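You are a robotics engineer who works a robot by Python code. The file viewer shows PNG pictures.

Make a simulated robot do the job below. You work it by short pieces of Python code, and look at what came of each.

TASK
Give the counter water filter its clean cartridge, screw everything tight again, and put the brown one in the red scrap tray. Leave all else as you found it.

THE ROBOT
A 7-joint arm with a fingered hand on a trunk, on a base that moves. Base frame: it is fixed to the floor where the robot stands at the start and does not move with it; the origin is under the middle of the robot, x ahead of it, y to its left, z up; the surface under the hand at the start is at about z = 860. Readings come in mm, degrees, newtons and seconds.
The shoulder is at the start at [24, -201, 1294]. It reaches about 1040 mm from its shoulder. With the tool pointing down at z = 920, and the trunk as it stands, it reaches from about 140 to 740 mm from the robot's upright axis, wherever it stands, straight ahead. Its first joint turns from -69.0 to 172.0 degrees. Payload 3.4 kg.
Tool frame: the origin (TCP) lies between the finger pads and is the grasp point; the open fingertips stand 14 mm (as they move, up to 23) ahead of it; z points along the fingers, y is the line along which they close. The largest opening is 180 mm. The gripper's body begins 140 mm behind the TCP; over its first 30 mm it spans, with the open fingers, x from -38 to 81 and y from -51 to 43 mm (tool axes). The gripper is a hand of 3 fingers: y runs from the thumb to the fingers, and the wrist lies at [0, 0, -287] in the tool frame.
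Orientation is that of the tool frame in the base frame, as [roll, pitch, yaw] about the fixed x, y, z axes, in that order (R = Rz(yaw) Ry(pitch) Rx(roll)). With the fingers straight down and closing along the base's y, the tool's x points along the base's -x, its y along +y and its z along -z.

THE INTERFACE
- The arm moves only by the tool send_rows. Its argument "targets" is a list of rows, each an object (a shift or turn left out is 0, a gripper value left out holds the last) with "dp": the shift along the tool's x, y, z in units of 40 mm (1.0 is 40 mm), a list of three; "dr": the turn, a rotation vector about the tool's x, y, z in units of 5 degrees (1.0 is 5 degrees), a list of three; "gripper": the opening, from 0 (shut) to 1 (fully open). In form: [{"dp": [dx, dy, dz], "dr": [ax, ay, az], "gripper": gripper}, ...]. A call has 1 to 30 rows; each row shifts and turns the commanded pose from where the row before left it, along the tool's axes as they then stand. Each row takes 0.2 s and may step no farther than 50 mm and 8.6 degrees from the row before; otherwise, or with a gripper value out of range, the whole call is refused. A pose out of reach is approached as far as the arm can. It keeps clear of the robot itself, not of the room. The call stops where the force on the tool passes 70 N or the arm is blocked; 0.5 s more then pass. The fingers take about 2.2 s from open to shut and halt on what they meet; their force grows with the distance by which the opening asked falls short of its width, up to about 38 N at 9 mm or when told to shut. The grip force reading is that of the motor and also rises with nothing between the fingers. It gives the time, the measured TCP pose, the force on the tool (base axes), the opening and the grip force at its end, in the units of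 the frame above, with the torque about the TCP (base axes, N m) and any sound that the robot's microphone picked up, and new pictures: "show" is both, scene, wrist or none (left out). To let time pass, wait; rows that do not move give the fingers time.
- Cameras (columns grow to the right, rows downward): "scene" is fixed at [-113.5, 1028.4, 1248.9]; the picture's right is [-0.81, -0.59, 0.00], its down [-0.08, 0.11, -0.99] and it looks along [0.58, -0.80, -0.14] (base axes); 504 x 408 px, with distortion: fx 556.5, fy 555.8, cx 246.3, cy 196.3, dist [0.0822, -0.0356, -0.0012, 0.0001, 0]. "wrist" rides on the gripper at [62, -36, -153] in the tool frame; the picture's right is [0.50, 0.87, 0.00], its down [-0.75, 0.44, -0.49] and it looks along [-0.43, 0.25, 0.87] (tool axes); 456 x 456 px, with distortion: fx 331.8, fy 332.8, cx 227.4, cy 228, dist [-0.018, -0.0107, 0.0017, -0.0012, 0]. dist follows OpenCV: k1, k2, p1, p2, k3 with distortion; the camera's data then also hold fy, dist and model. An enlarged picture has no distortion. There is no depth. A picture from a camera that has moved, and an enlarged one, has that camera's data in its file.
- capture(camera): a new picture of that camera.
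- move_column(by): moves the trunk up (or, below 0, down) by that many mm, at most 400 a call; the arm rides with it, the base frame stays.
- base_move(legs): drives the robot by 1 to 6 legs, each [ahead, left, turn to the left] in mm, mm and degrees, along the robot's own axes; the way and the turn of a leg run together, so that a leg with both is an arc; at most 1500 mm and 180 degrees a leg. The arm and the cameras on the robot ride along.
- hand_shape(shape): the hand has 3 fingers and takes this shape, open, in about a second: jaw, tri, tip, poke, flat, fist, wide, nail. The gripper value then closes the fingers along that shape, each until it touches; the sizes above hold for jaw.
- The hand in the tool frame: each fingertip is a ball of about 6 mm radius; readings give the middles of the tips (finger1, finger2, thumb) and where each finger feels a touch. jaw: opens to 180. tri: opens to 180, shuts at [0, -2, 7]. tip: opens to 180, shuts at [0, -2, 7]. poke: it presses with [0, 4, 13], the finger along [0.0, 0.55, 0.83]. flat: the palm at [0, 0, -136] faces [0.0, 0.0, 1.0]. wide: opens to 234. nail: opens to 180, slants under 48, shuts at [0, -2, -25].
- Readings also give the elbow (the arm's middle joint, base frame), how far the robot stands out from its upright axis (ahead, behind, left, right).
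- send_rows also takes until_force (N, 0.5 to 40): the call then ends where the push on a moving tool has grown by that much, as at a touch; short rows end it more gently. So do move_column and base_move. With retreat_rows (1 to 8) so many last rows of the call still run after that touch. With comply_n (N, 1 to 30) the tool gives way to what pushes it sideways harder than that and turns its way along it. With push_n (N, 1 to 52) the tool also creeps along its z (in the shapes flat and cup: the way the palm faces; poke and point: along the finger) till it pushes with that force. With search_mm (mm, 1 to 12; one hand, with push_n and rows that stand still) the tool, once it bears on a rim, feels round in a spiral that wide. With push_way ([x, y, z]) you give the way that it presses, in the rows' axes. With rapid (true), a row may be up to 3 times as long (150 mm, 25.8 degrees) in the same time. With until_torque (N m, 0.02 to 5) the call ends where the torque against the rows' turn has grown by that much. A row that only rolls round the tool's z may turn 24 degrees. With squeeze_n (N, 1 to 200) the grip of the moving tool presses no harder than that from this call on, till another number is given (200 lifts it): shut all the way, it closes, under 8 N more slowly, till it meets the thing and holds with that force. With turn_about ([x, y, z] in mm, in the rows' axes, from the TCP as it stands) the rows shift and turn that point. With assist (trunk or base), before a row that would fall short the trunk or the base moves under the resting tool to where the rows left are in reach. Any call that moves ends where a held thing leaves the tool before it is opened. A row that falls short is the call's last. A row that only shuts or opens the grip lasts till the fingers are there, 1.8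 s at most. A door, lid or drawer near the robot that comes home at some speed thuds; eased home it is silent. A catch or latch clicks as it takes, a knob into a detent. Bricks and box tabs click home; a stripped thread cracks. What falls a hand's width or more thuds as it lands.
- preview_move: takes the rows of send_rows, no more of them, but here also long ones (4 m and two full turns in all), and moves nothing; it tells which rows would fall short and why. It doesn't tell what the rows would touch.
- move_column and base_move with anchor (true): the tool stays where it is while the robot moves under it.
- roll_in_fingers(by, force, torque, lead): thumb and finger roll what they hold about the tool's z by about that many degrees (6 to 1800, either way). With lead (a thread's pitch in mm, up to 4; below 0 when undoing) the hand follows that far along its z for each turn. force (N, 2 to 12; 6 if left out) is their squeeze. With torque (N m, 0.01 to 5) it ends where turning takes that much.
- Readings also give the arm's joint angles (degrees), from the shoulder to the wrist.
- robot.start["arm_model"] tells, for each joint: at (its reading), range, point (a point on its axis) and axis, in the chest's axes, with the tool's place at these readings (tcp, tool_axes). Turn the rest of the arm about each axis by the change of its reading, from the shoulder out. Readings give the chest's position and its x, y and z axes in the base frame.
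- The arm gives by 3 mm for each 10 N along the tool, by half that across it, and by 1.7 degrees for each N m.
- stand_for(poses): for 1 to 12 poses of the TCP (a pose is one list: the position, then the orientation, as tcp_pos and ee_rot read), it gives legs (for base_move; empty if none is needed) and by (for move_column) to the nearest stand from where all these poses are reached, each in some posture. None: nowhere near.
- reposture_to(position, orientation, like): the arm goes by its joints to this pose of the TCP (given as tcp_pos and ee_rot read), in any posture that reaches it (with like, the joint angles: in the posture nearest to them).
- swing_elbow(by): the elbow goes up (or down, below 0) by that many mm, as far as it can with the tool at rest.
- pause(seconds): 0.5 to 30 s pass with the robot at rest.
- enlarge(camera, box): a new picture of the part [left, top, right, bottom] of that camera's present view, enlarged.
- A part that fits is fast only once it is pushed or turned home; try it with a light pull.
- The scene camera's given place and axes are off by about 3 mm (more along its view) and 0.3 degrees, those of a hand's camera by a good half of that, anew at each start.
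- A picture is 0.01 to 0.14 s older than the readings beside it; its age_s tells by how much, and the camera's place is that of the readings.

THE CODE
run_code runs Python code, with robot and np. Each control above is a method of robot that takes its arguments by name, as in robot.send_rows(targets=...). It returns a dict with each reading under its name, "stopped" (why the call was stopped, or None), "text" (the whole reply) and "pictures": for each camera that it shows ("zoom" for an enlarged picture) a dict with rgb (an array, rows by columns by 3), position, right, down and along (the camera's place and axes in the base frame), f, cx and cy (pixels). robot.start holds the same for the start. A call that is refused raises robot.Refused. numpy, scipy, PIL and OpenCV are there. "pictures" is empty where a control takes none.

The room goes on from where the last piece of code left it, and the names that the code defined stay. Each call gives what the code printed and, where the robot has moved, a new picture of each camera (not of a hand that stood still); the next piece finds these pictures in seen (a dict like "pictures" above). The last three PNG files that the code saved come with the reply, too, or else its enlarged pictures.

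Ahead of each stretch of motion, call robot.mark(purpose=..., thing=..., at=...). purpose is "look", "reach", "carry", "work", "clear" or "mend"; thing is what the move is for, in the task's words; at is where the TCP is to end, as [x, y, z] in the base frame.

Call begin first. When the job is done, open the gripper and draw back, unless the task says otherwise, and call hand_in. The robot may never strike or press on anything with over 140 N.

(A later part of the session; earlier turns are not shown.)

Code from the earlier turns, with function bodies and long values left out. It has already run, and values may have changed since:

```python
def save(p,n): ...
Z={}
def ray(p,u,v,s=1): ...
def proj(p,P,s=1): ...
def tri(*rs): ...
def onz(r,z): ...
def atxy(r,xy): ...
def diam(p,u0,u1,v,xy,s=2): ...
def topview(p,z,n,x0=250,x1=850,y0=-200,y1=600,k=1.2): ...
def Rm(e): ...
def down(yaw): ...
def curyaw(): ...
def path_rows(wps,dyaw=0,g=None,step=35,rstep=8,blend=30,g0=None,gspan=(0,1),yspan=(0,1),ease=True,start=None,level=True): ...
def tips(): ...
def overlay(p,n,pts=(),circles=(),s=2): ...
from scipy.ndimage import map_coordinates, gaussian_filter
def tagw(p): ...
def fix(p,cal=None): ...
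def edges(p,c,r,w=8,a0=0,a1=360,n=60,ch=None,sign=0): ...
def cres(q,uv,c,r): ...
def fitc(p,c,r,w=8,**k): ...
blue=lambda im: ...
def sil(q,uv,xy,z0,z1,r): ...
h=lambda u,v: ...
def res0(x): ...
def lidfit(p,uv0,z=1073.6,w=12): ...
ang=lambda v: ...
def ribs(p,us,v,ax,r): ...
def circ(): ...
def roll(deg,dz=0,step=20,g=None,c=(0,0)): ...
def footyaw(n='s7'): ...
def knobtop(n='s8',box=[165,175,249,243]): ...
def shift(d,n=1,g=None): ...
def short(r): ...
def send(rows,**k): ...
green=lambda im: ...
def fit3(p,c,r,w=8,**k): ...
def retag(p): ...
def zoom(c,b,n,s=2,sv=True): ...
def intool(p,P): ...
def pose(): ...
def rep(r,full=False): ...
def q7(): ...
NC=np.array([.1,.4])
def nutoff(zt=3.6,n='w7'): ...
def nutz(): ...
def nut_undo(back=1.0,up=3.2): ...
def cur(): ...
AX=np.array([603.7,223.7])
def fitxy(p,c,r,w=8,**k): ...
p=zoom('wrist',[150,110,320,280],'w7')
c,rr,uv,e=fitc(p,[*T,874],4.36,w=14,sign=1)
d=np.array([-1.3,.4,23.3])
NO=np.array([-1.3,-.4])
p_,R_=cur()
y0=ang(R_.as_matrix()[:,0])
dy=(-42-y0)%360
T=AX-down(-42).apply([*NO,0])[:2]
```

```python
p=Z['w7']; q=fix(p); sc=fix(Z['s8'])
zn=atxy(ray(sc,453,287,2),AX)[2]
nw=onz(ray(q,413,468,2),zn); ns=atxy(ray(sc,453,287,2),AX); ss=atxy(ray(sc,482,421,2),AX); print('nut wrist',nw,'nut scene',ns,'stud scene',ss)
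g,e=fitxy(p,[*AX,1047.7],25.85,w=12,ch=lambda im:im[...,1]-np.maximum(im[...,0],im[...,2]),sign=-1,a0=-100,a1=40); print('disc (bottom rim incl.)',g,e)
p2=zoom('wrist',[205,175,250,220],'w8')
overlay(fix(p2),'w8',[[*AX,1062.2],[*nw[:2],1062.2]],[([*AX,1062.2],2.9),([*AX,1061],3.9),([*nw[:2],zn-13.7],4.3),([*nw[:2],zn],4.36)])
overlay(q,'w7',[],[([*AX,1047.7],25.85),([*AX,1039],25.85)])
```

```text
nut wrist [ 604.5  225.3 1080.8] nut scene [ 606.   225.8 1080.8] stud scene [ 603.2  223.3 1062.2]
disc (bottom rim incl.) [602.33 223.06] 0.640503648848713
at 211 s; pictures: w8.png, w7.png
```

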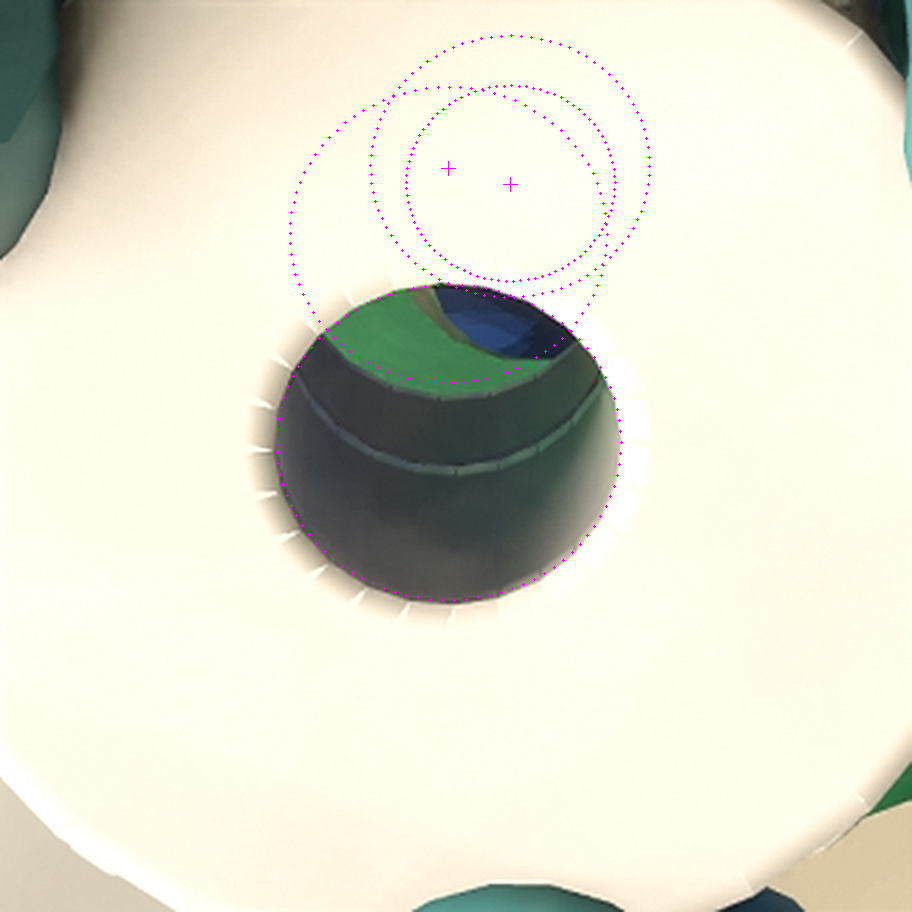

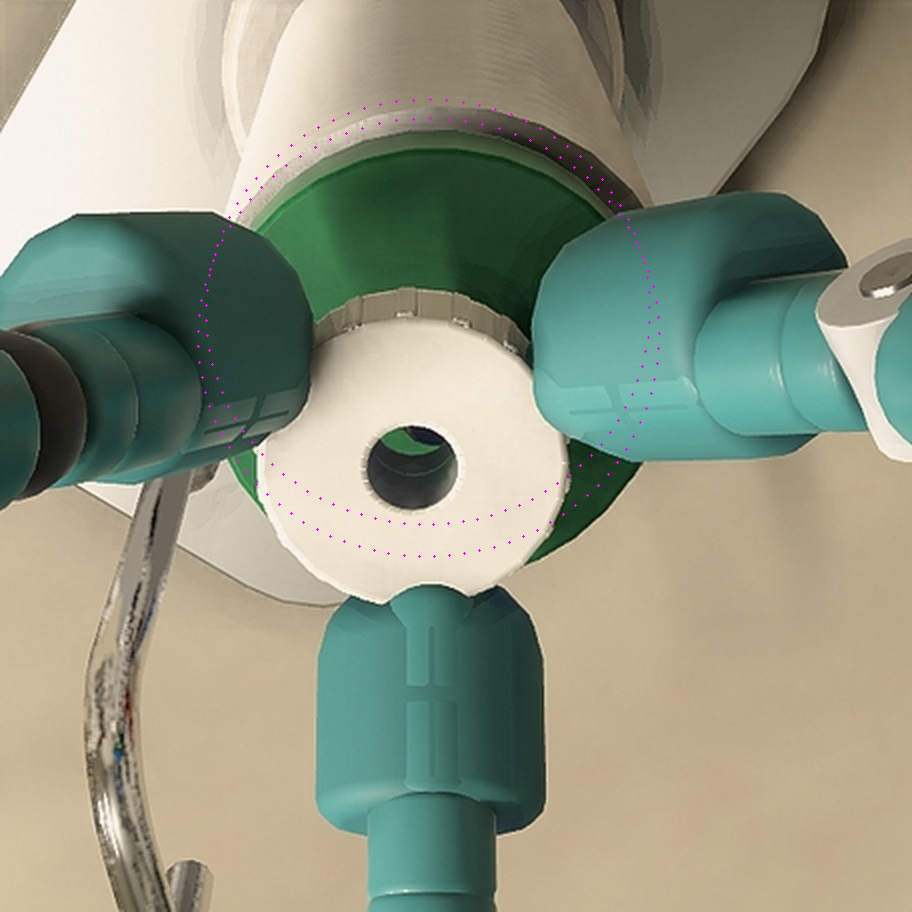

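```python
r=send(shift([-2.7,-2.1,-1.5],2))
zoom('scene',[160,185,230,242],'s9');zoom('wrist',[205,175,250,220],'w8')
r=send(shift([0,0,-17],10),until_force=2.5)
print(circ(),nutoff());zoom('scene',[160,195,230,252],'s8')
```

```text
t 212.3 stop None pos [602.7, 221.0, 1083.5] cam-pos [ 602.3  221.1 1081.6] rot [-180.0, -0.4, -42.0] F [-1.1, 0.8, -0.6] M [-0.01, -0.04, -0.04] open 27.4 grip 9.4 q [94.8, -13.8, -82.7, 57.2, 89.3, -97.5, -156.9] chest [9.2, -0.2, 1295.8]
    {'fingertips': [[15.5, 8.3, 6.5], [-14.4, 7.8, 6.5], [0.1, -20.1, 6.4]], 'touch': [[13.4, 4.5, 5.5], [-11.4, 5.0, 5.9], [0.4, -17.6, 6.8]], "joints allow a turn about the tool's z of": [330.0, -10.0]}
t 213.8 stop stopped in row 5: the force on the tool changed by as much as was asked; the commanded pose now lies on the row's line, as far along as the tool got pos [601.5, 220.0, 1077.2] cam-pos [ 601.6  221.7 1077.2] rot [-180.0, -0.4, -42.0] F [-0.3, 0.2, 0.1] M [0.01, 0.01, 0.01] open 27.5 grip 9.0 q [94.3, -13.7, -82.9, 57.5, 88.9, -97.2, -156.8] chest [9.4, -0.1, 1295.8]
    {'fingertips': [[15.5, 8.3, 6.5], [-15.3, 8.5, 7.1], [0.1, -20.1, 6.4]], 'touch': [[13.2, 4.7, 6.3], [-11.9, 5.5, 6.4], [-0.4, -16.4, 6.9]], "joints allow a turn about the tool's z of": [330.0, -10.0], 'stopped in row 5': "the force on the tool changed by as much as was asked; the commanded pose now lies on the row's line, as far along as the tool got"}
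(array([ 0.03, -1.69]), np.float64(18.410993755662293)) (array([-1.76, -1.86,  3.58]), np.float64(4.368987527166319), 0.14124586966816297)
at 214 s; pictures: scene, wrist, w8.png, w7.png, s8.png
```

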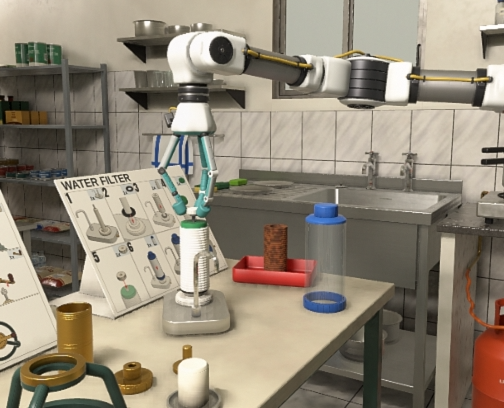

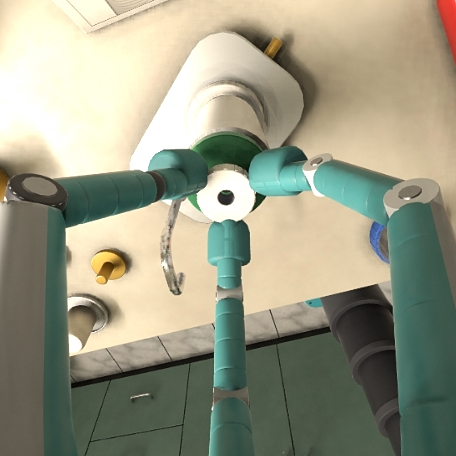

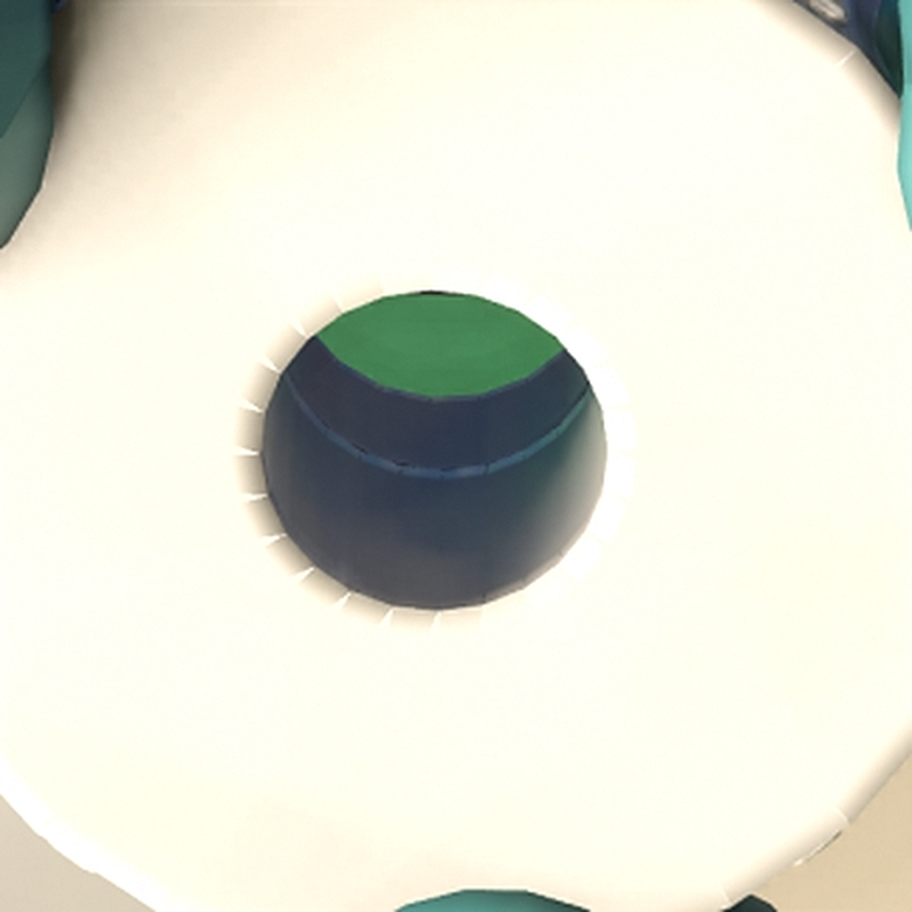

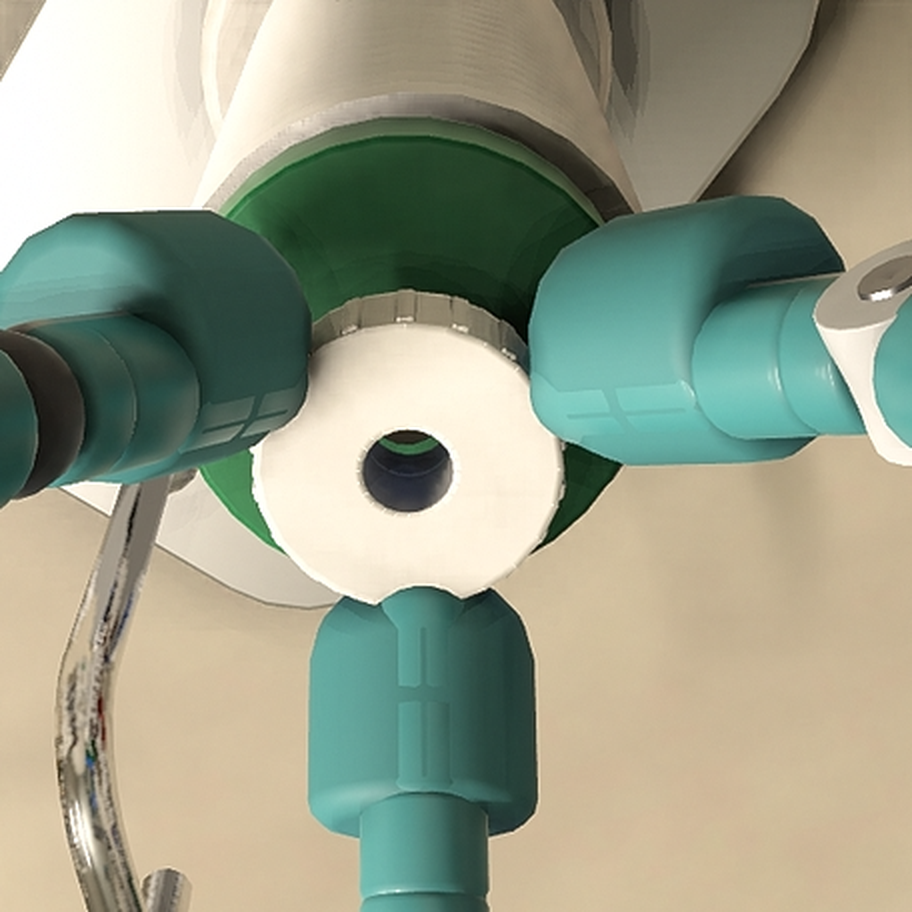

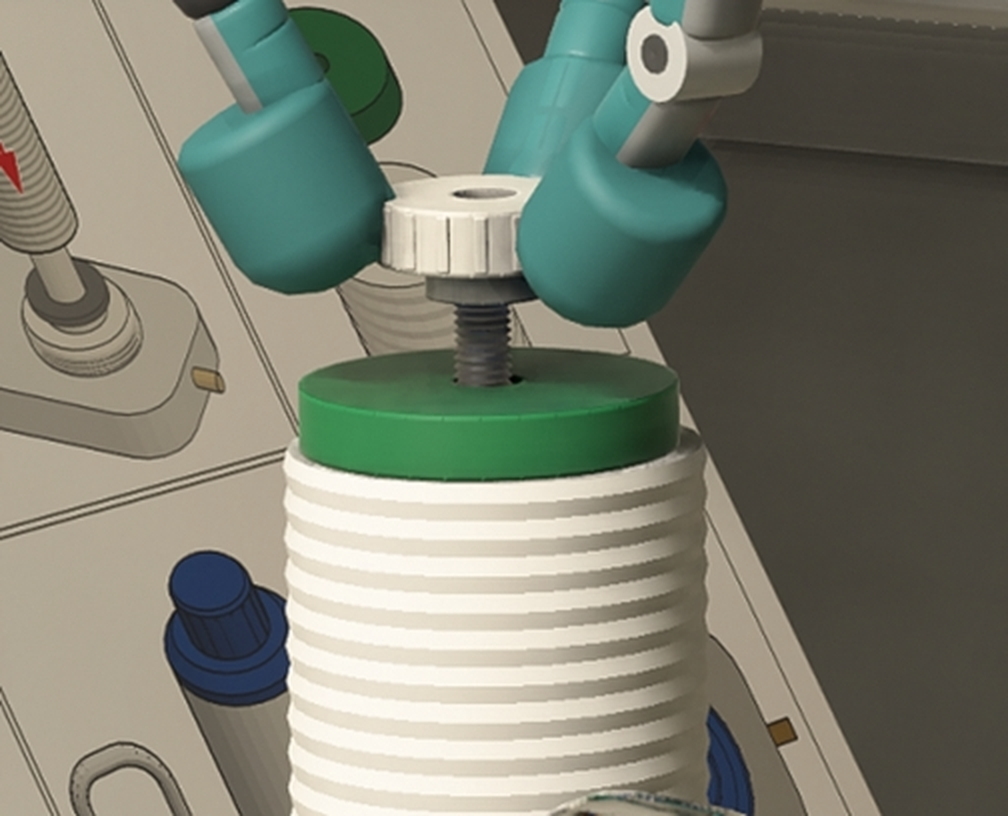

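```python
p2=zoom('wrist',[205,175,250,220],'w8'); zoom('scene',[178,202,210,228],'s9')
zn=1061.7+12.1; q=fix(p2)
c,rr,uv,e=fitc(p2,[*onz(ray(q,430,455,2),zn)[:2],zn],4.36,w=12,sign=1); print(c,rr,e)
overlay(q,'w9',[],[([*c[:2],1062.2],2.9),([*c[:2],1061],3.9),([*c[:2],zn-13.3],4.3),(c,4.36)])
```

```text
[ 601.57  224.14 1073.8 ] 4.369854111525037 0.22272683513473457
at 214 s; pictures: w8.png, s9.png, w9.png
```

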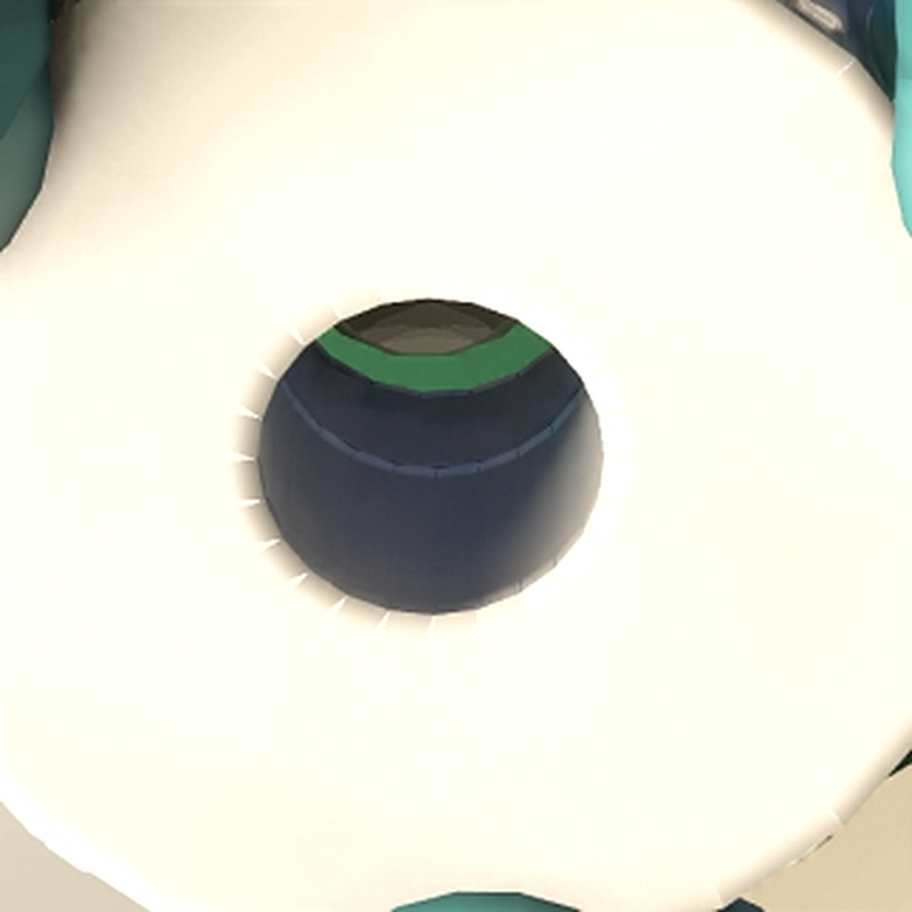

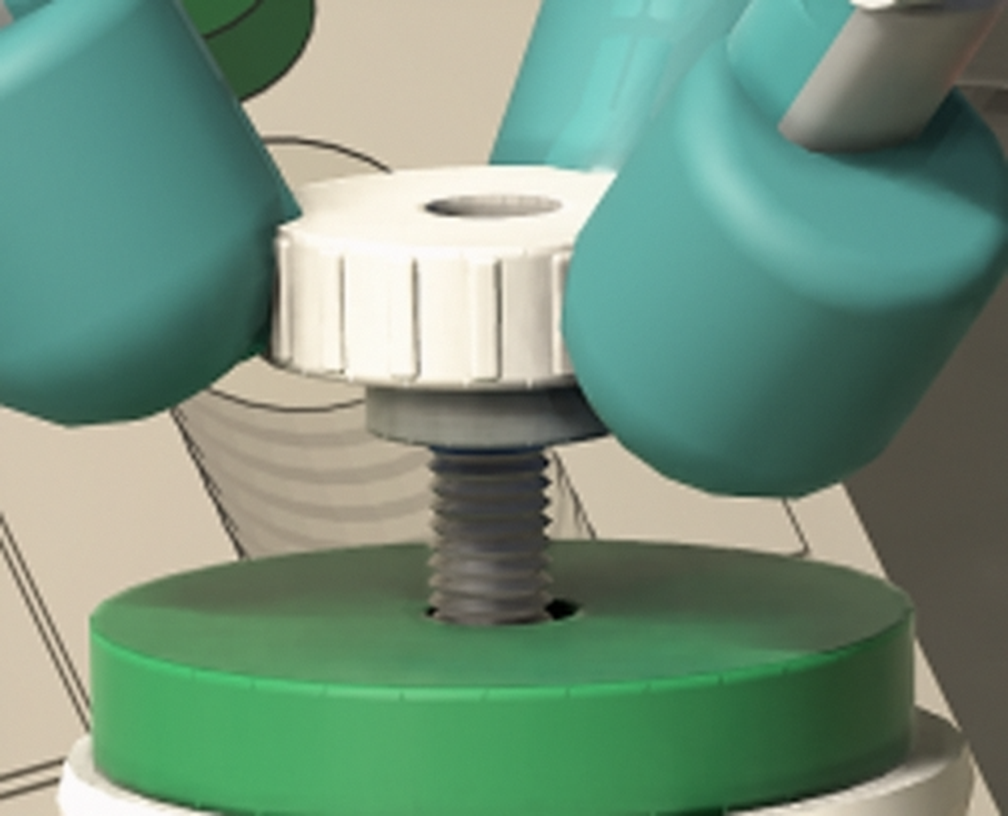

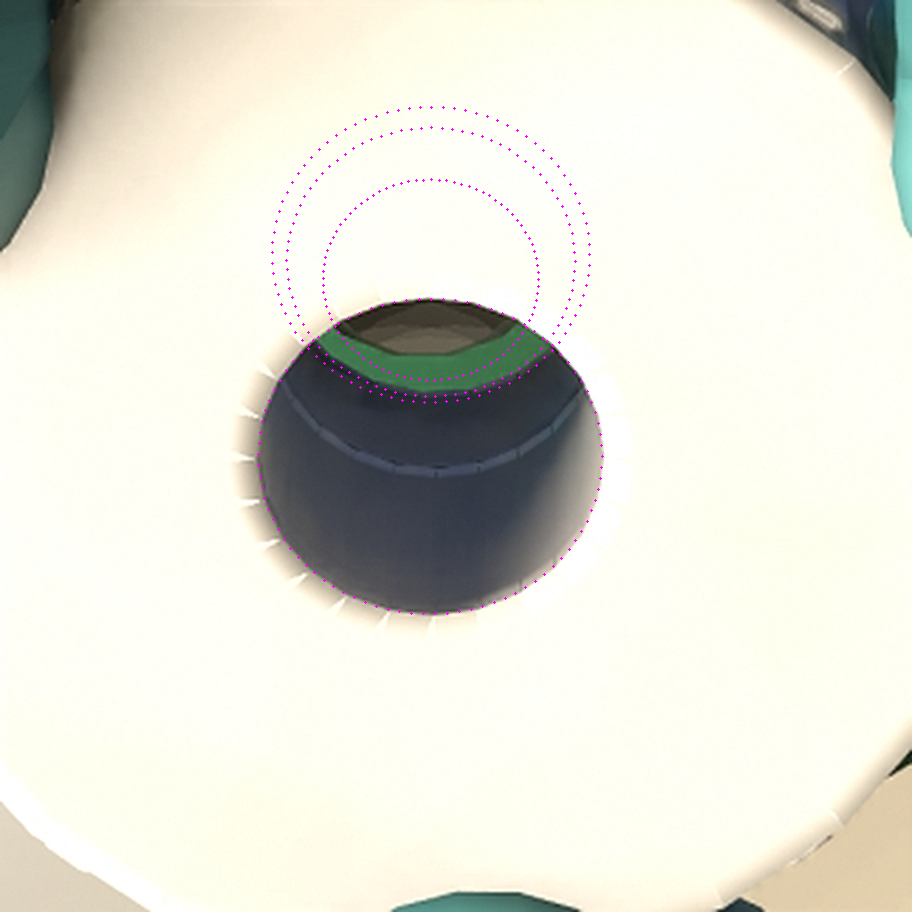

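```python
r=send(shift([1.05,-.25,0])+shift([0,0,-11],8),until_force=3)
print(circ(),nutoff(),nutz());zoom('wrist',[205,175,250,220],'w8')
```

```text
t 216.3 stop stopped in row 9: the force on the tool changed by as much as was asked; the commanded pose now lies on the row's line, as far along as the tool got pos [603.9, 221.9, 1068.9] cam-pos [ 604.1  221.5 1068.9] rot [-180.0, -0.4, -42.0] F [-0.6, 1.3, 1.8] M [0.03, 0.01, -0.01] open 27.5 grip 9.1 q [93.6, -13.7, -83.1, 57.3, 88.4, -96.8, -157.0] chest [8.9, -0.2, 1295.8]
    {'fingertips': [[15.5, 8.3, 6.5], [-15.3, 8.5, 7.1], [0.1, -20.1, 6.4]], 'touch': [[11.3, 5.0, 6.2], [-11.9, 5.1, 6.9], [-0.1, -16.1, 7.1]], "joints allow a turn about the tool's z of": [330.0, -10.0], 'stopped in row 9': "the force on the tool changed by as much as was asked; the commanded pose now lies on the row's line, as far along as the tool got"}
(array([ 0.03, -1.69]), np.float64(18.410993755662293)) (array([-2.  , -1.59,  3.59]), np.float64(4.383835608873668), 0.11893971519781091) (np.float64(1069.2), np.float64(113.78904025496816))
at 216 s; pictures: scene, wrist, w7.png, s8.png, w8.png
```

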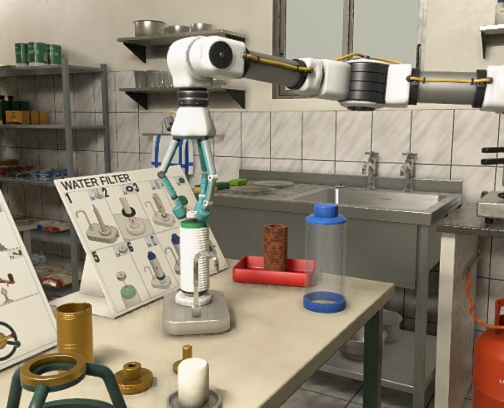

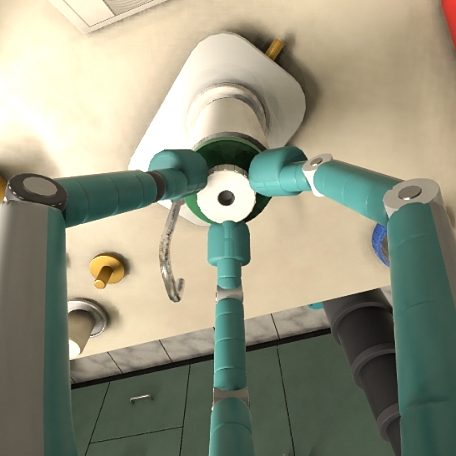

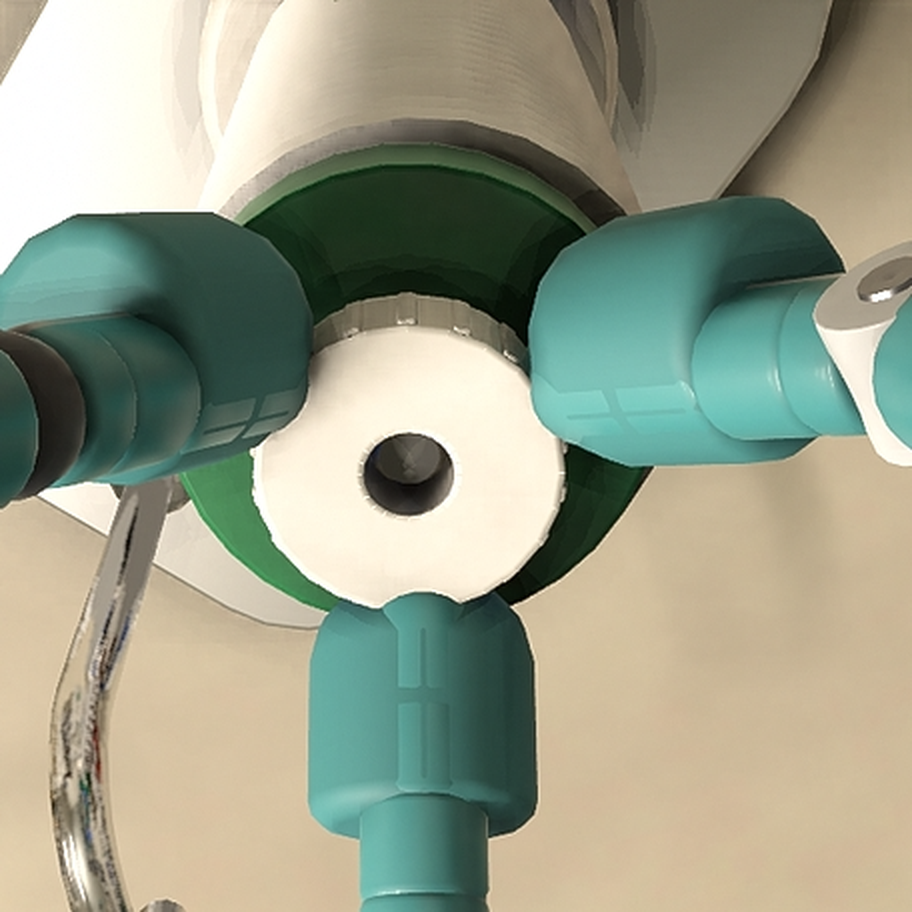

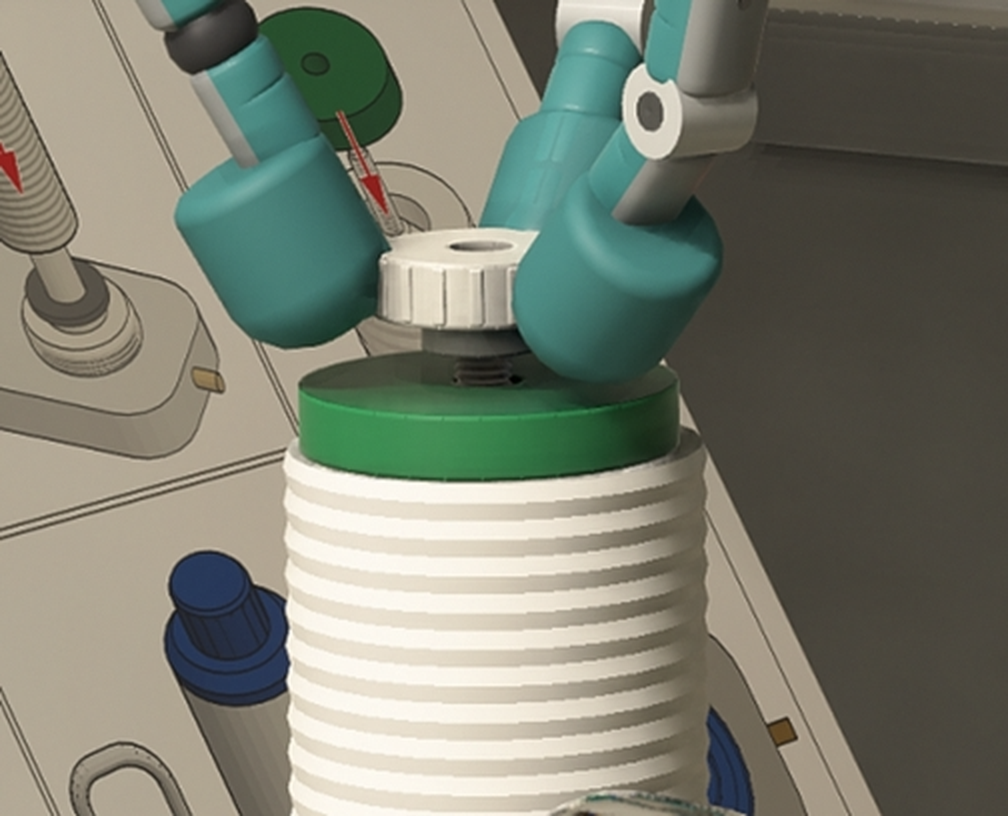

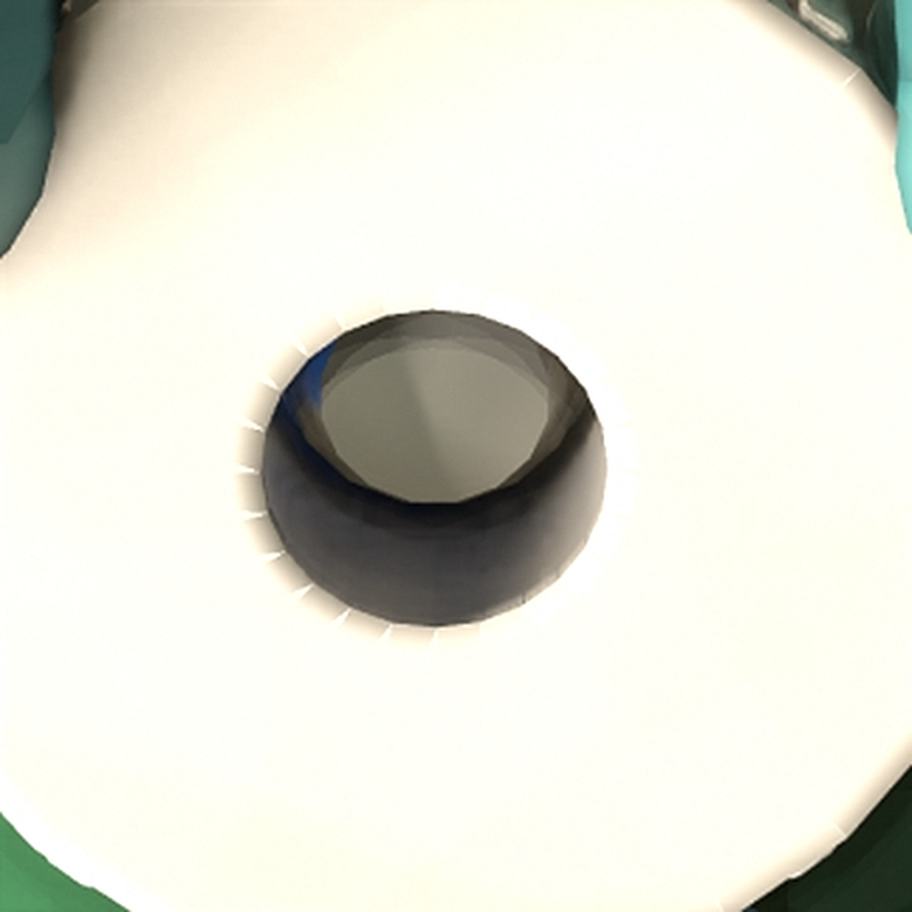

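```python
robot.mark(purpose='work',thing='nut (screw tight)',at=[*AX,1065])
r=send(roll(-318,step=20,c=(-1.8,-1.7)),push_n=2.5,until_torque=.12)
print(circ(),nutoff()); zoom('scene',[160,195,230,252],'s8'); print(nutz())
```

```text
t 220.1 stop None pos [604.3, 222.5, 1068.5] cam-pos [ 604.2  221.3 1067.2] rot [179.6, -0.1, -0.1] F [0.1, -0.3, 2.6] M [-0.01, 0.01, 0.04] open 28.3 grip 9.2 q [79.7, -20.4, -57.9, 53.7, 58.1, -111.3, 154.9] chest [8.6, -0.5, 1295.0]
    {'fingertips': [[15.6, 8.4, 7.4], [-14.8, 9.1, 6.0], [-0.1, -20.5, 5.6]], 'touch': [[12.7, 5.6, 7.4], [-11.9, 6.5, 6.7], [0.2, -16.0, 5.9]], "joints allow a turn about the tool's z of": [20.0, -330.0]}
(array([ 0.15, -1.92]), np.float64(18.57816299653096)) (array([-1.63, -0.94,  3.59]), np.float64(4.390085313019019), 0.06529337154814771)
Traceback (most recent call last):
  File "code71", line 3, in <module>
    print(circ(),nutoff()); zoom('scene',[160,195,230,252],'s8'); print(nutz())
                                                                        ~~~~^^
  File "code45", line 4, in nutz
    white=np.where(g>225)[0]; top=white[0]
                                  ~~~~~^^^
IndexError: index 0 is out of bounds for axis 0 with size 0
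at 220 s; pictures: scene, wrist, w7.png, s8.png
```

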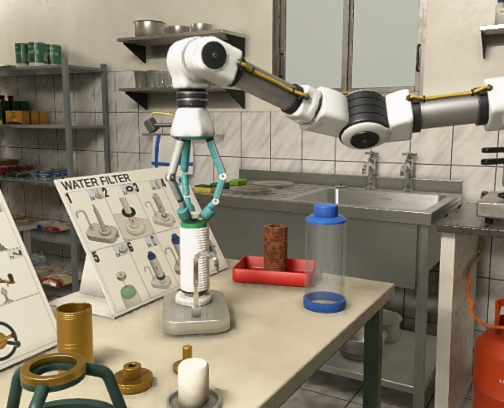

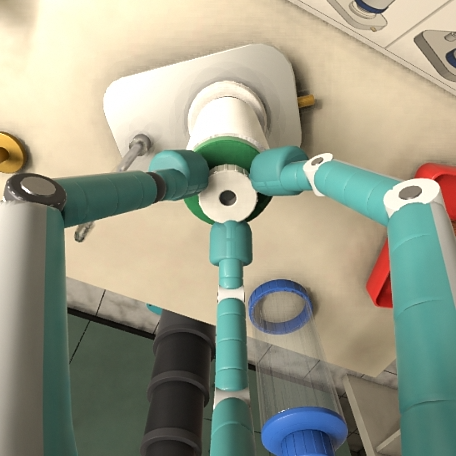

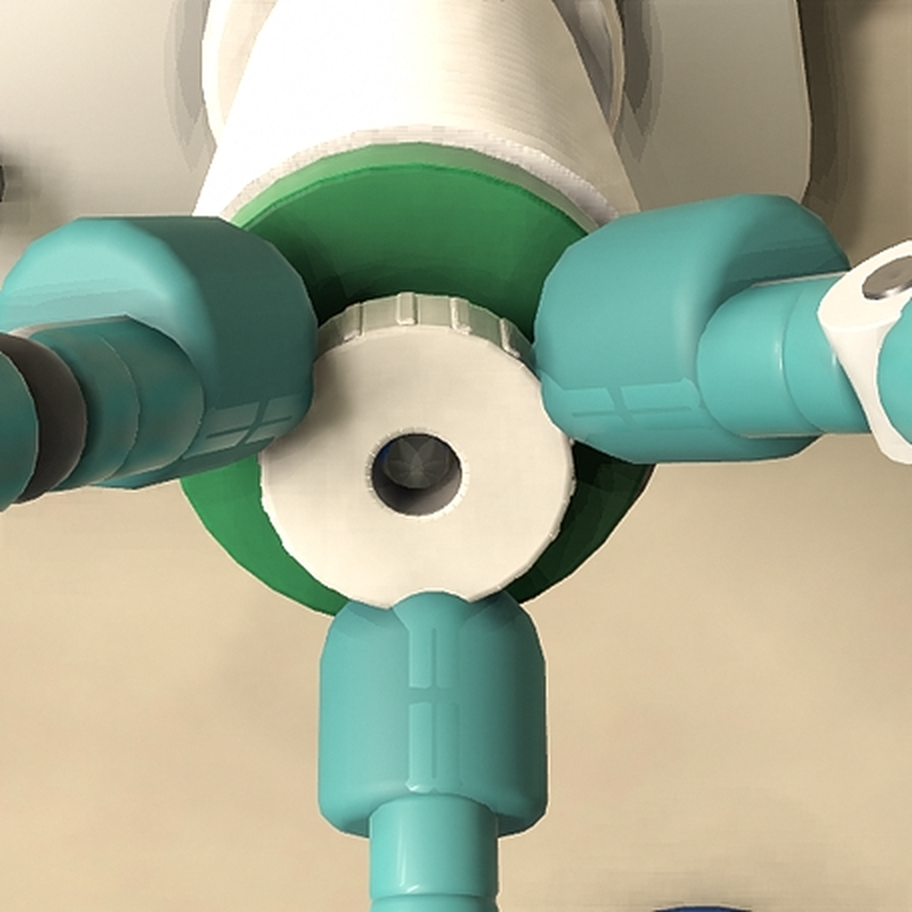

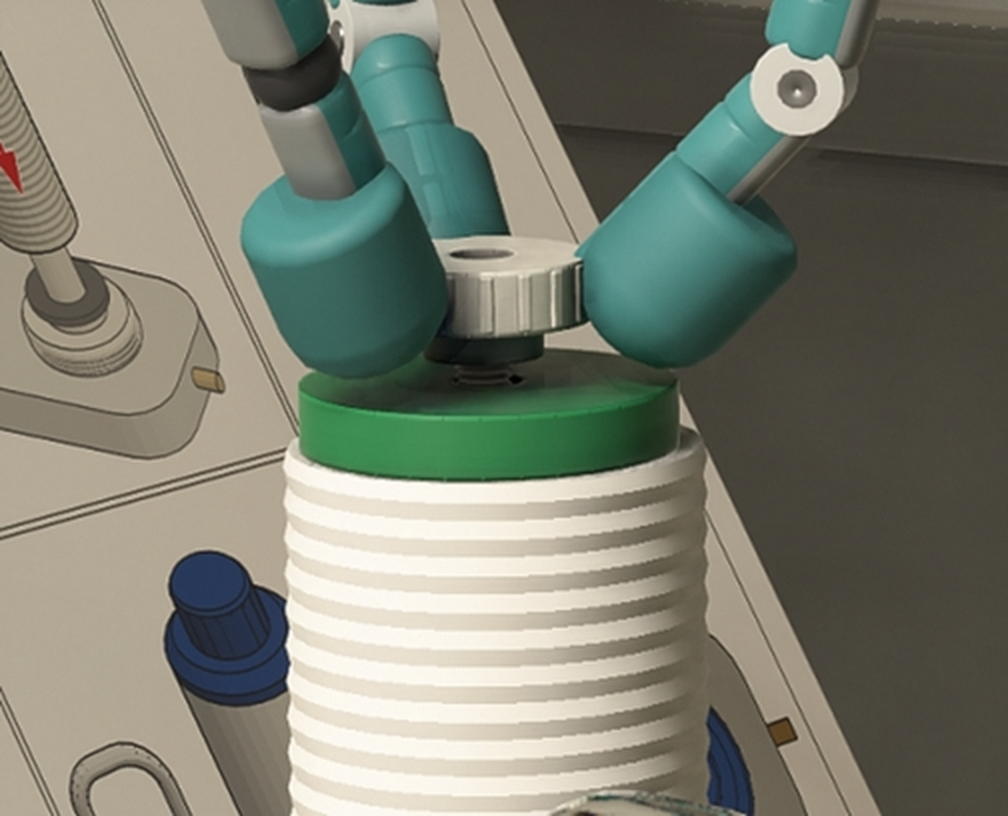

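```python
def nutv():
    p=zoom('scene',[160,195,230,252],'s8'); I=np.asarray(p['rgb']).astype(float).mean(2)
    g=gaussian_filter(I[105:160,236:246].mean(1),.7); d=np.gradient(np.gradient(g)); 
    k=np.argmax(g>150) ; seg=g[k+2:k+14]; i=k+2+np.argmin(seg); a,b,c=g[i-1:i+2]
    return 2*(105+i+.5*(a-c)/(a-2*b+c))+.5
print(nutv())
def nut_do(tq=.12,deg=315,step=22):
    r=send([{'gripper':42/180,'dp':[0,0,-.6/40]}]+roll(q7()+157,step=23.9,c=NC))
    if r['bad']: return r
    o,rr,e=nutoff(); d=o[:2]-np.array([0,.6]); print('offset',d,rr,e)
    if e>.4 or np.linalg.norm(d)>4.5: r['bad']=True; return r
    r=send([{'dp':[d[0]/40,d[1]/40,0]},{'gripper':0}],squeeze_n=10)
    o,rr,e=nutoff()
    r=send(roll(-deg,step=step,c=o[:2]),push_n=1.5,until_torque=tq)
    print(circ(),nutoff(),'v',nutv()); return r
for i in range(3):
    r=nut_do()
    if r['bad']: break
```

```text
255.51817634793852
t 224.5 stop None pos [603.8, 222.8, 1067.1] cam-pos [ 604.9  222.4 1068. ] rot [179.8, -0.1, -48.1] F [0.2, 0.1, -0.1] M [0.03, -0.03, 0.03] open 41.6 grip 0.0 q [93.4, -14.5, -81.9, 55.8, 87.6, -97.7, -151.6] chest [9.2, -0.6, 1292.9]
    {'fingertips': [[23.1, 12.7, 6.6], [-24.4, 14.6, 7.5], [0.3, -28.2, 8.2]], "joints allow a turn about the tool's z of": [320.0, -20.0]}
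offset [-2.51 -0.06] 4.398304534464181 0.12204930407531735
t 226.1 stop None pos [604.3, 224.5, 1067.6] cam-pos [ 604.3  224.4 1066.6] rot [179.8, 0.0, -48.3] F [1.4, -0.2, 0.2] M [-0.01, -0.04, -0.01] open 25.2 grip 7.3 q [93.3, -14.7, -81.9, 55.8, 87.5, -97.7, -151.2] chest [9.5, -0.4, 1292.9]
    {'fingertips': [[16.4, 10.5, 7.4], [-15.2, 9.3, 6.6], [0.3, -17.6, 6.9]], 'touch': [[12.5, 6.9, 6.6], [-12.6, 6.7, 7.2], [0.0, -14.1, 6.5]], "joints allow a turn about the tool's z of": [320.0, -20.0]}
t 229.8 stop None pos [603.1, 224.0, 1064.7] cam-pos [ 603.8  224.  1064.5] rot [-179.9, 0.1, -3.2] F [1.5, -0.9, 1.7] M [0.01, -0.01, -0.01] open 25.7 grip 9.7 q [78.5, -21.3, -55.1, 53.9, 54.8, -112.5, 157.3] chest [9.2, -0.9, 1292.9]
    {'fingertips': [[16.4, 8.6, 6.7], [-13.9, 10.0, 5.9], [-0.2, -16.5, 5.8]], 'touch': [[13.7, 6.7, 6.8], [-11.8, 6.5, 6.3], [-0.4, -14.6, 5.7]], "joints allow a turn about the tool's z of": [10.0, -330.0]}
(array([0.86, 0.84]), np.float64(17.371145582811497)) (array([-0.74,  1.4 ,  3.6 ]), np.float64(4.425697079816779), 0.08126725008095777) v 262.6348234899034
t 234.2 stop None pos [602.0, 224.6, 1066.0] cam-pos [ 602.6  224.9 1065.4] rot [179.9, 0.0, -48.5] F [-0.2, 0.5, -0.7] M [0.01, 0.01, 0.01] open 43.2 grip 0.1 q [91.9, -14.7, -81.0, 55.9, 85.9, -97.9, -151.1] chest [7.4, -0.4, 1296.8]
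    {'fingertips': [[24.5, 13.6, 6.9], [-23.5, 12.5, 6.7], [-0.1, -27.8, 6.8]], "joints allow a turn about the tool's z of": [320.0, -20.0]}
offset [-0.27  0.56] 4.424019768014537 0.10793618214272738
t 236.6 stop None pos [600.8, 224.9, 1065.8] cam-pos [ 601.8  222.3 1064.6] rot [179.8, 0.1, -48.7] F [-0.8, -3.0, -0.5] M [-0.02, 0.02, -0.01] open 26.3 grip 9.3 q [91.8, -14.7, -81.0, 56.1, 85.8, -98.0, -150.7] chest [9.5, -2.3, 1296.6]
    {'fingertips': [[15.3, 10.3, 6.6], [-13.8, 9.3, 6.7], [-1.1, -19.3, 5.7]], 'touch': [[13.1, 7.5, 7.0], [-10.5, 5.3, 6.2], [-0.3, -14.7, 5.4]], "joints allow a turn about the tool's z of": [330.0, -20.0]}
t 240.4 stop None pos [603.5, 224.1, 1064.1] cam-pos [ 603.6  224.2 1062.5] rot [-180.0, -0.1, -4.0] F [1.8, -4.3, 2.5] M [-0.03, 0.0, 0.02] open 26.3 grip 10.2 q [75.6, -23.3, -50.6, 53.2, 47.9, -114.0, 155.9] chest [8.9, -2.3, 1297.9]
    {'fingertips': [[15.6, 9.2, 6.3], [-12.9, 9.9, 7.1], [-0.2, -18.1, 6.1]], 'touch': [[12.9, 7.1, 6.8], [-10.5, 6.5, 6.9], [0.7, -14.6, 6.0]], "joints allow a turn about the tool's z of": [10.0, -330.0]}
(array([ 1.1 , -0.63]), np.float64(17.51810276110611)) (array([-0.38,  1.01,  3.6 ]), np.float64(4.444503380322903), 0.08698886604907993) v 270.8019416067223
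t 245.5 stop None pos [601.9, 225.0, 1064.3] cam-pos [ 601.4  223.9 1063.2] rot [179.9, 0.1, -51.2] F [-0.7, -1.3, 0.2] M [0.03, -0.02, -0.03] open 41.2 grip 0.1 q [91.4, -14.4, -81.8, 56.4, 86.1, -97.0, -148.2] chest [8.7, -0.5, 1302.6]
    {'fingertips': [[24.1, 13.3, 7.2], [-23.4, 14.4, 6.7], [0.1, -27.1, 7.6]], "joints allow a turn about the tool's z of": [320.0, -20.0]}
offset [0.43 0.16] 4.449523933705906 0.09828025987840483
t 247.0 stop None pos [603.0, 225.0, 1063.1] cam-pos [ 602.1  224.  1062.3] rot [179.9, 0.1, -51.2] F [0.8, 1.6, 0.2] M [-0.01, -0.05, -0.04] open 25.0 grip 7.0 q [91.4, -14.5, -81.9, 56.4, 86.1, -97.0, -148.2] chest [9.0, -0.1, 1302.6]
    {'fingertips': [[17.2, 10.1, 6.6], [-15.0, 8.8, 7.0], [-0.1, -18.0, 7.0]], 'touch': [[13.9, 7.3, 6.3], [-11.0, 7.2, 7.4], [-0.2, -13.2, 6.8]], "joints allow a turn about the tool's z of": [320.0, -20.0]}
t 250.7 stop None pos [600.1, 227.3, 1062.4] cam-pos [ 601.4  224.8 1061.3] rot [-179.8, -0.1, -5.6] F [0.7, -1.2, 2.4] M [-0.02, -0.05, 0.03] open 23.2 grip 10.1 q [75.3, -22.7, -52.1, 53.7, 49.2, -113.1, 158.1] chest [8.0, -1.5, 1302.7]
    {'fingertips': [[18.2, 10.0, 7.0], [-13.8, 9.2, 7.3], [0.2, -15.7, 6.8]], 'touch': [[16.2, 7.7, 8.1], [-8.9, 8.9, 7.0], [1.4, -13.7, 7.3]], "joints allow a turn about the tool's z of": [10.0, -330.0]}
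(array([2.39, 1.92]), np.float64(17.75406033966543)) (array([0.88, 2.87, 3.59]), np.float64(4.462079829498982), 0.09402260113147509) v 278.05144440449646
at 251 s; pictures: scene, wrist, w7.png, s8.png
```

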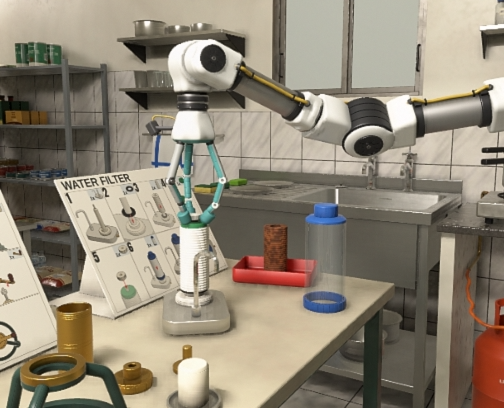

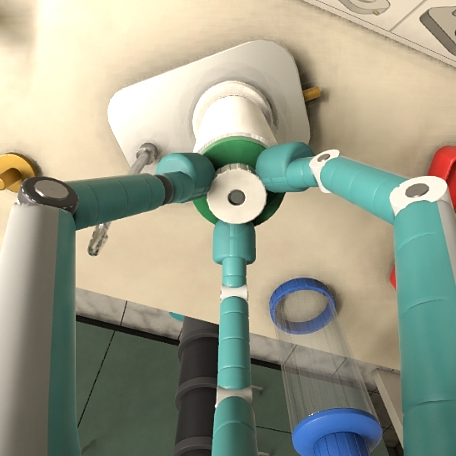

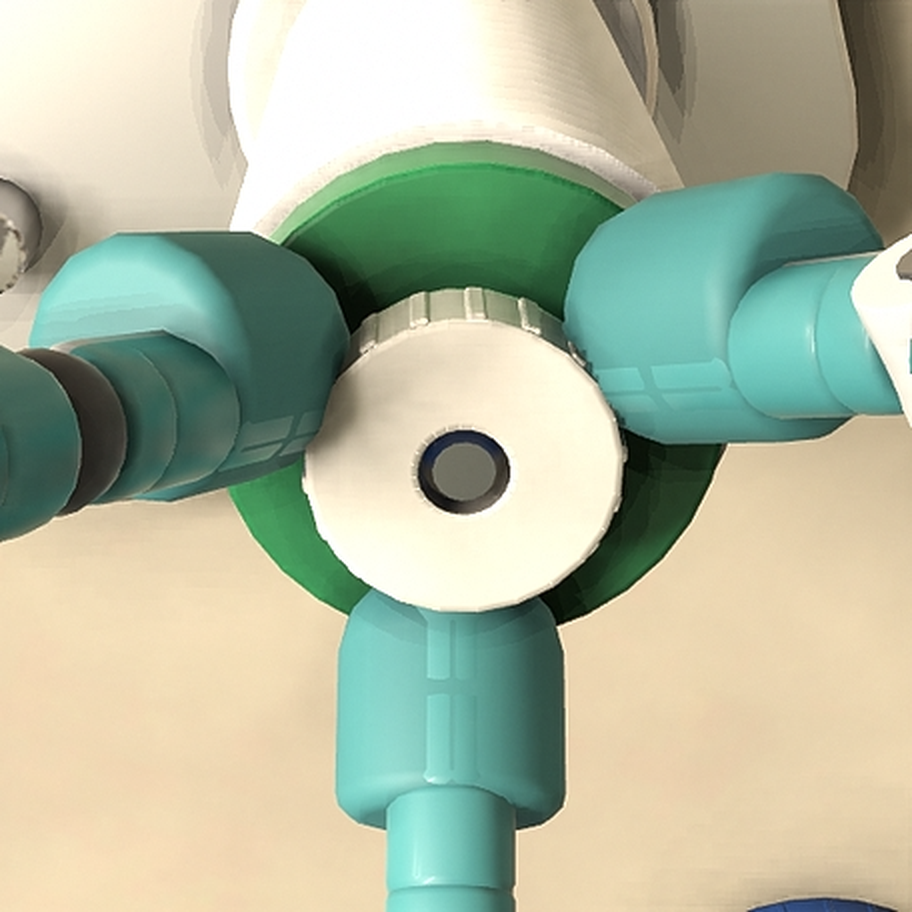

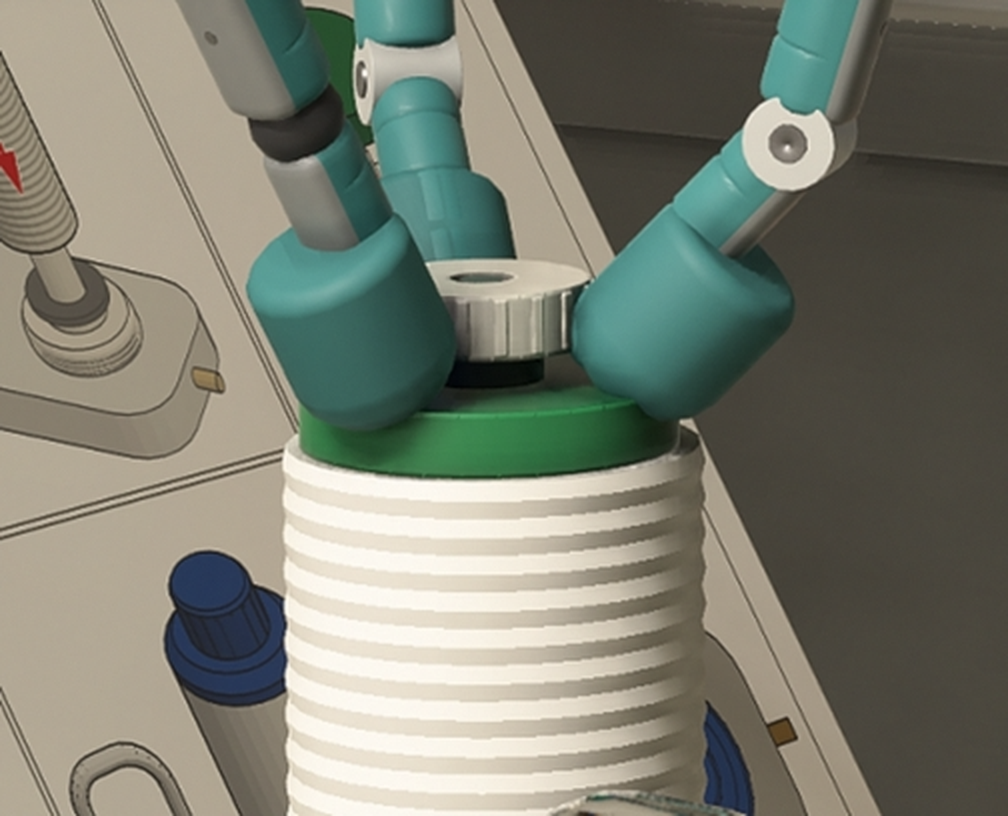

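```python
r=send([{'gripper':42/180,'dp':[0,0,-1.5/40]}]+roll(q7()+110,dz=1.7,step=23.9,c=NC))
o,rr,e=nutoff(); d=o[:2]-np.array([0,.6]); dz=(4.375-rr)/.0255; print('offset',d,rr,e,dz,nutv())
r=send([{'dp':[d[0]/40,d[1]/40,np.clip(dz,-1.5,1)/40]},{'gripper':0}],squeeze_n=14)
o,rr,e=nutoff(); print(o,rr); y_a=ang(cur()[1].as_matrix()[:,0])
r=send(roll(-110,dz=-.4,step=18,c=o[:2])+roll(-140,dz=-.4,step=8,c=o[:2]),until_torque=.12)
print('turned',(y_a-ang(cur()[1].as_matrix()[:,0]))%360,circ(),nutoff(),'v',nutv())
```

```text
t 253.9 stop None pos [601.8, 225.2, 1064.2] cam-pos [ 600.8  224.5 1062.8] rot [180.0, -0.1, -97.7] F [-0.7, -0.2, -0.3] M [0.02, -0.02, -0.02] open 42.3 grip 0.2 q [91.7, -14.3, -81.7, 56.9, 86.0, -97.3, -101.3] chest [7.3, -0.7, 1299.0]
    {'fingertips': [[24.7, 13.1, 6.6], [-23.4, 12.7, 7.2], [-0.1, -26.6, 7.0]], "joints allow a turn about the tool's z of": [280.0, -70.0]}
offset [-0.89 -1.83] 4.43322230976973 0.09533977736072916 -2.283227834107045 232.69956425980905
t 255.2 stop None pos [603.0, 227.6, 1066.9] cam-pos [ 602.4  224.6 1063.9] rot [-179.8, -0.1, -97.8] F [-0.4, 0.2, -0.7] M [0.0, -0.01, 0.02] open 27.3 grip 8.9 q [91.9, -14.8, -81.6, 55.8, 86.1, -97.4, -101.7] chest [7.2, -0.6, 1299.0]
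    {'fingertips': [[17.9, 10.5, 6.9], [-14.6, 8.4, 7.5], [0.1, -20.9, 6.9]], 'touch': [[13.1, 8.4, 6.7], [-10.1, 7.3, 6.9], [0.4, -15.1, 7.0]], "joints allow a turn about the tool's z of": [280.0, -70.0]}
[ 1.11 -0.35  3.61] 4.367671706179002
t 260.5 stop stopped in row 19: the torque grew by the amount asked; the commanded pose is now the measured one pos [602.6, 222.1, 1064.2] cam-pos [ 602.7  222.7 1063.5] rot [-179.8, 0.1, 70.6] F [0.2, -0.8, -0.7] M [-0.01, -0.05, 0.1] open 26.4 grip 13.9 q [87.9, -14.8, -76.3, 56.6, 79.7, -100.6, 89.5] chest [7.9, -1.5, 1304.2]
    {'fingertips': [[15.8, 10.6, 6.5], [-13.5, 9.3, 5.9], [0.2, -16.5, 5.9]], 'touch': [[12.1, 9.8, 6.8], [-9.7, 8.5, 5.6], [1.1, -14.1, 5.9]], "joints allow a turn about the tool's z of": [80.0, -260.0], 'stopped in row 19': 'the torque grew by the amount asked; the commanded pose is now the measured one'}
turned 191.48625523341173 (array([1.56, 0.76]), np.float64(17.311746089594347)) (array([1.05, 1.56, 3.59]), np.float64(4.3921771727695935), 0.12340652168634764) v 234.60425083133222
at 260 s; pictures: scene, wrist, w7.png, s8.png
```

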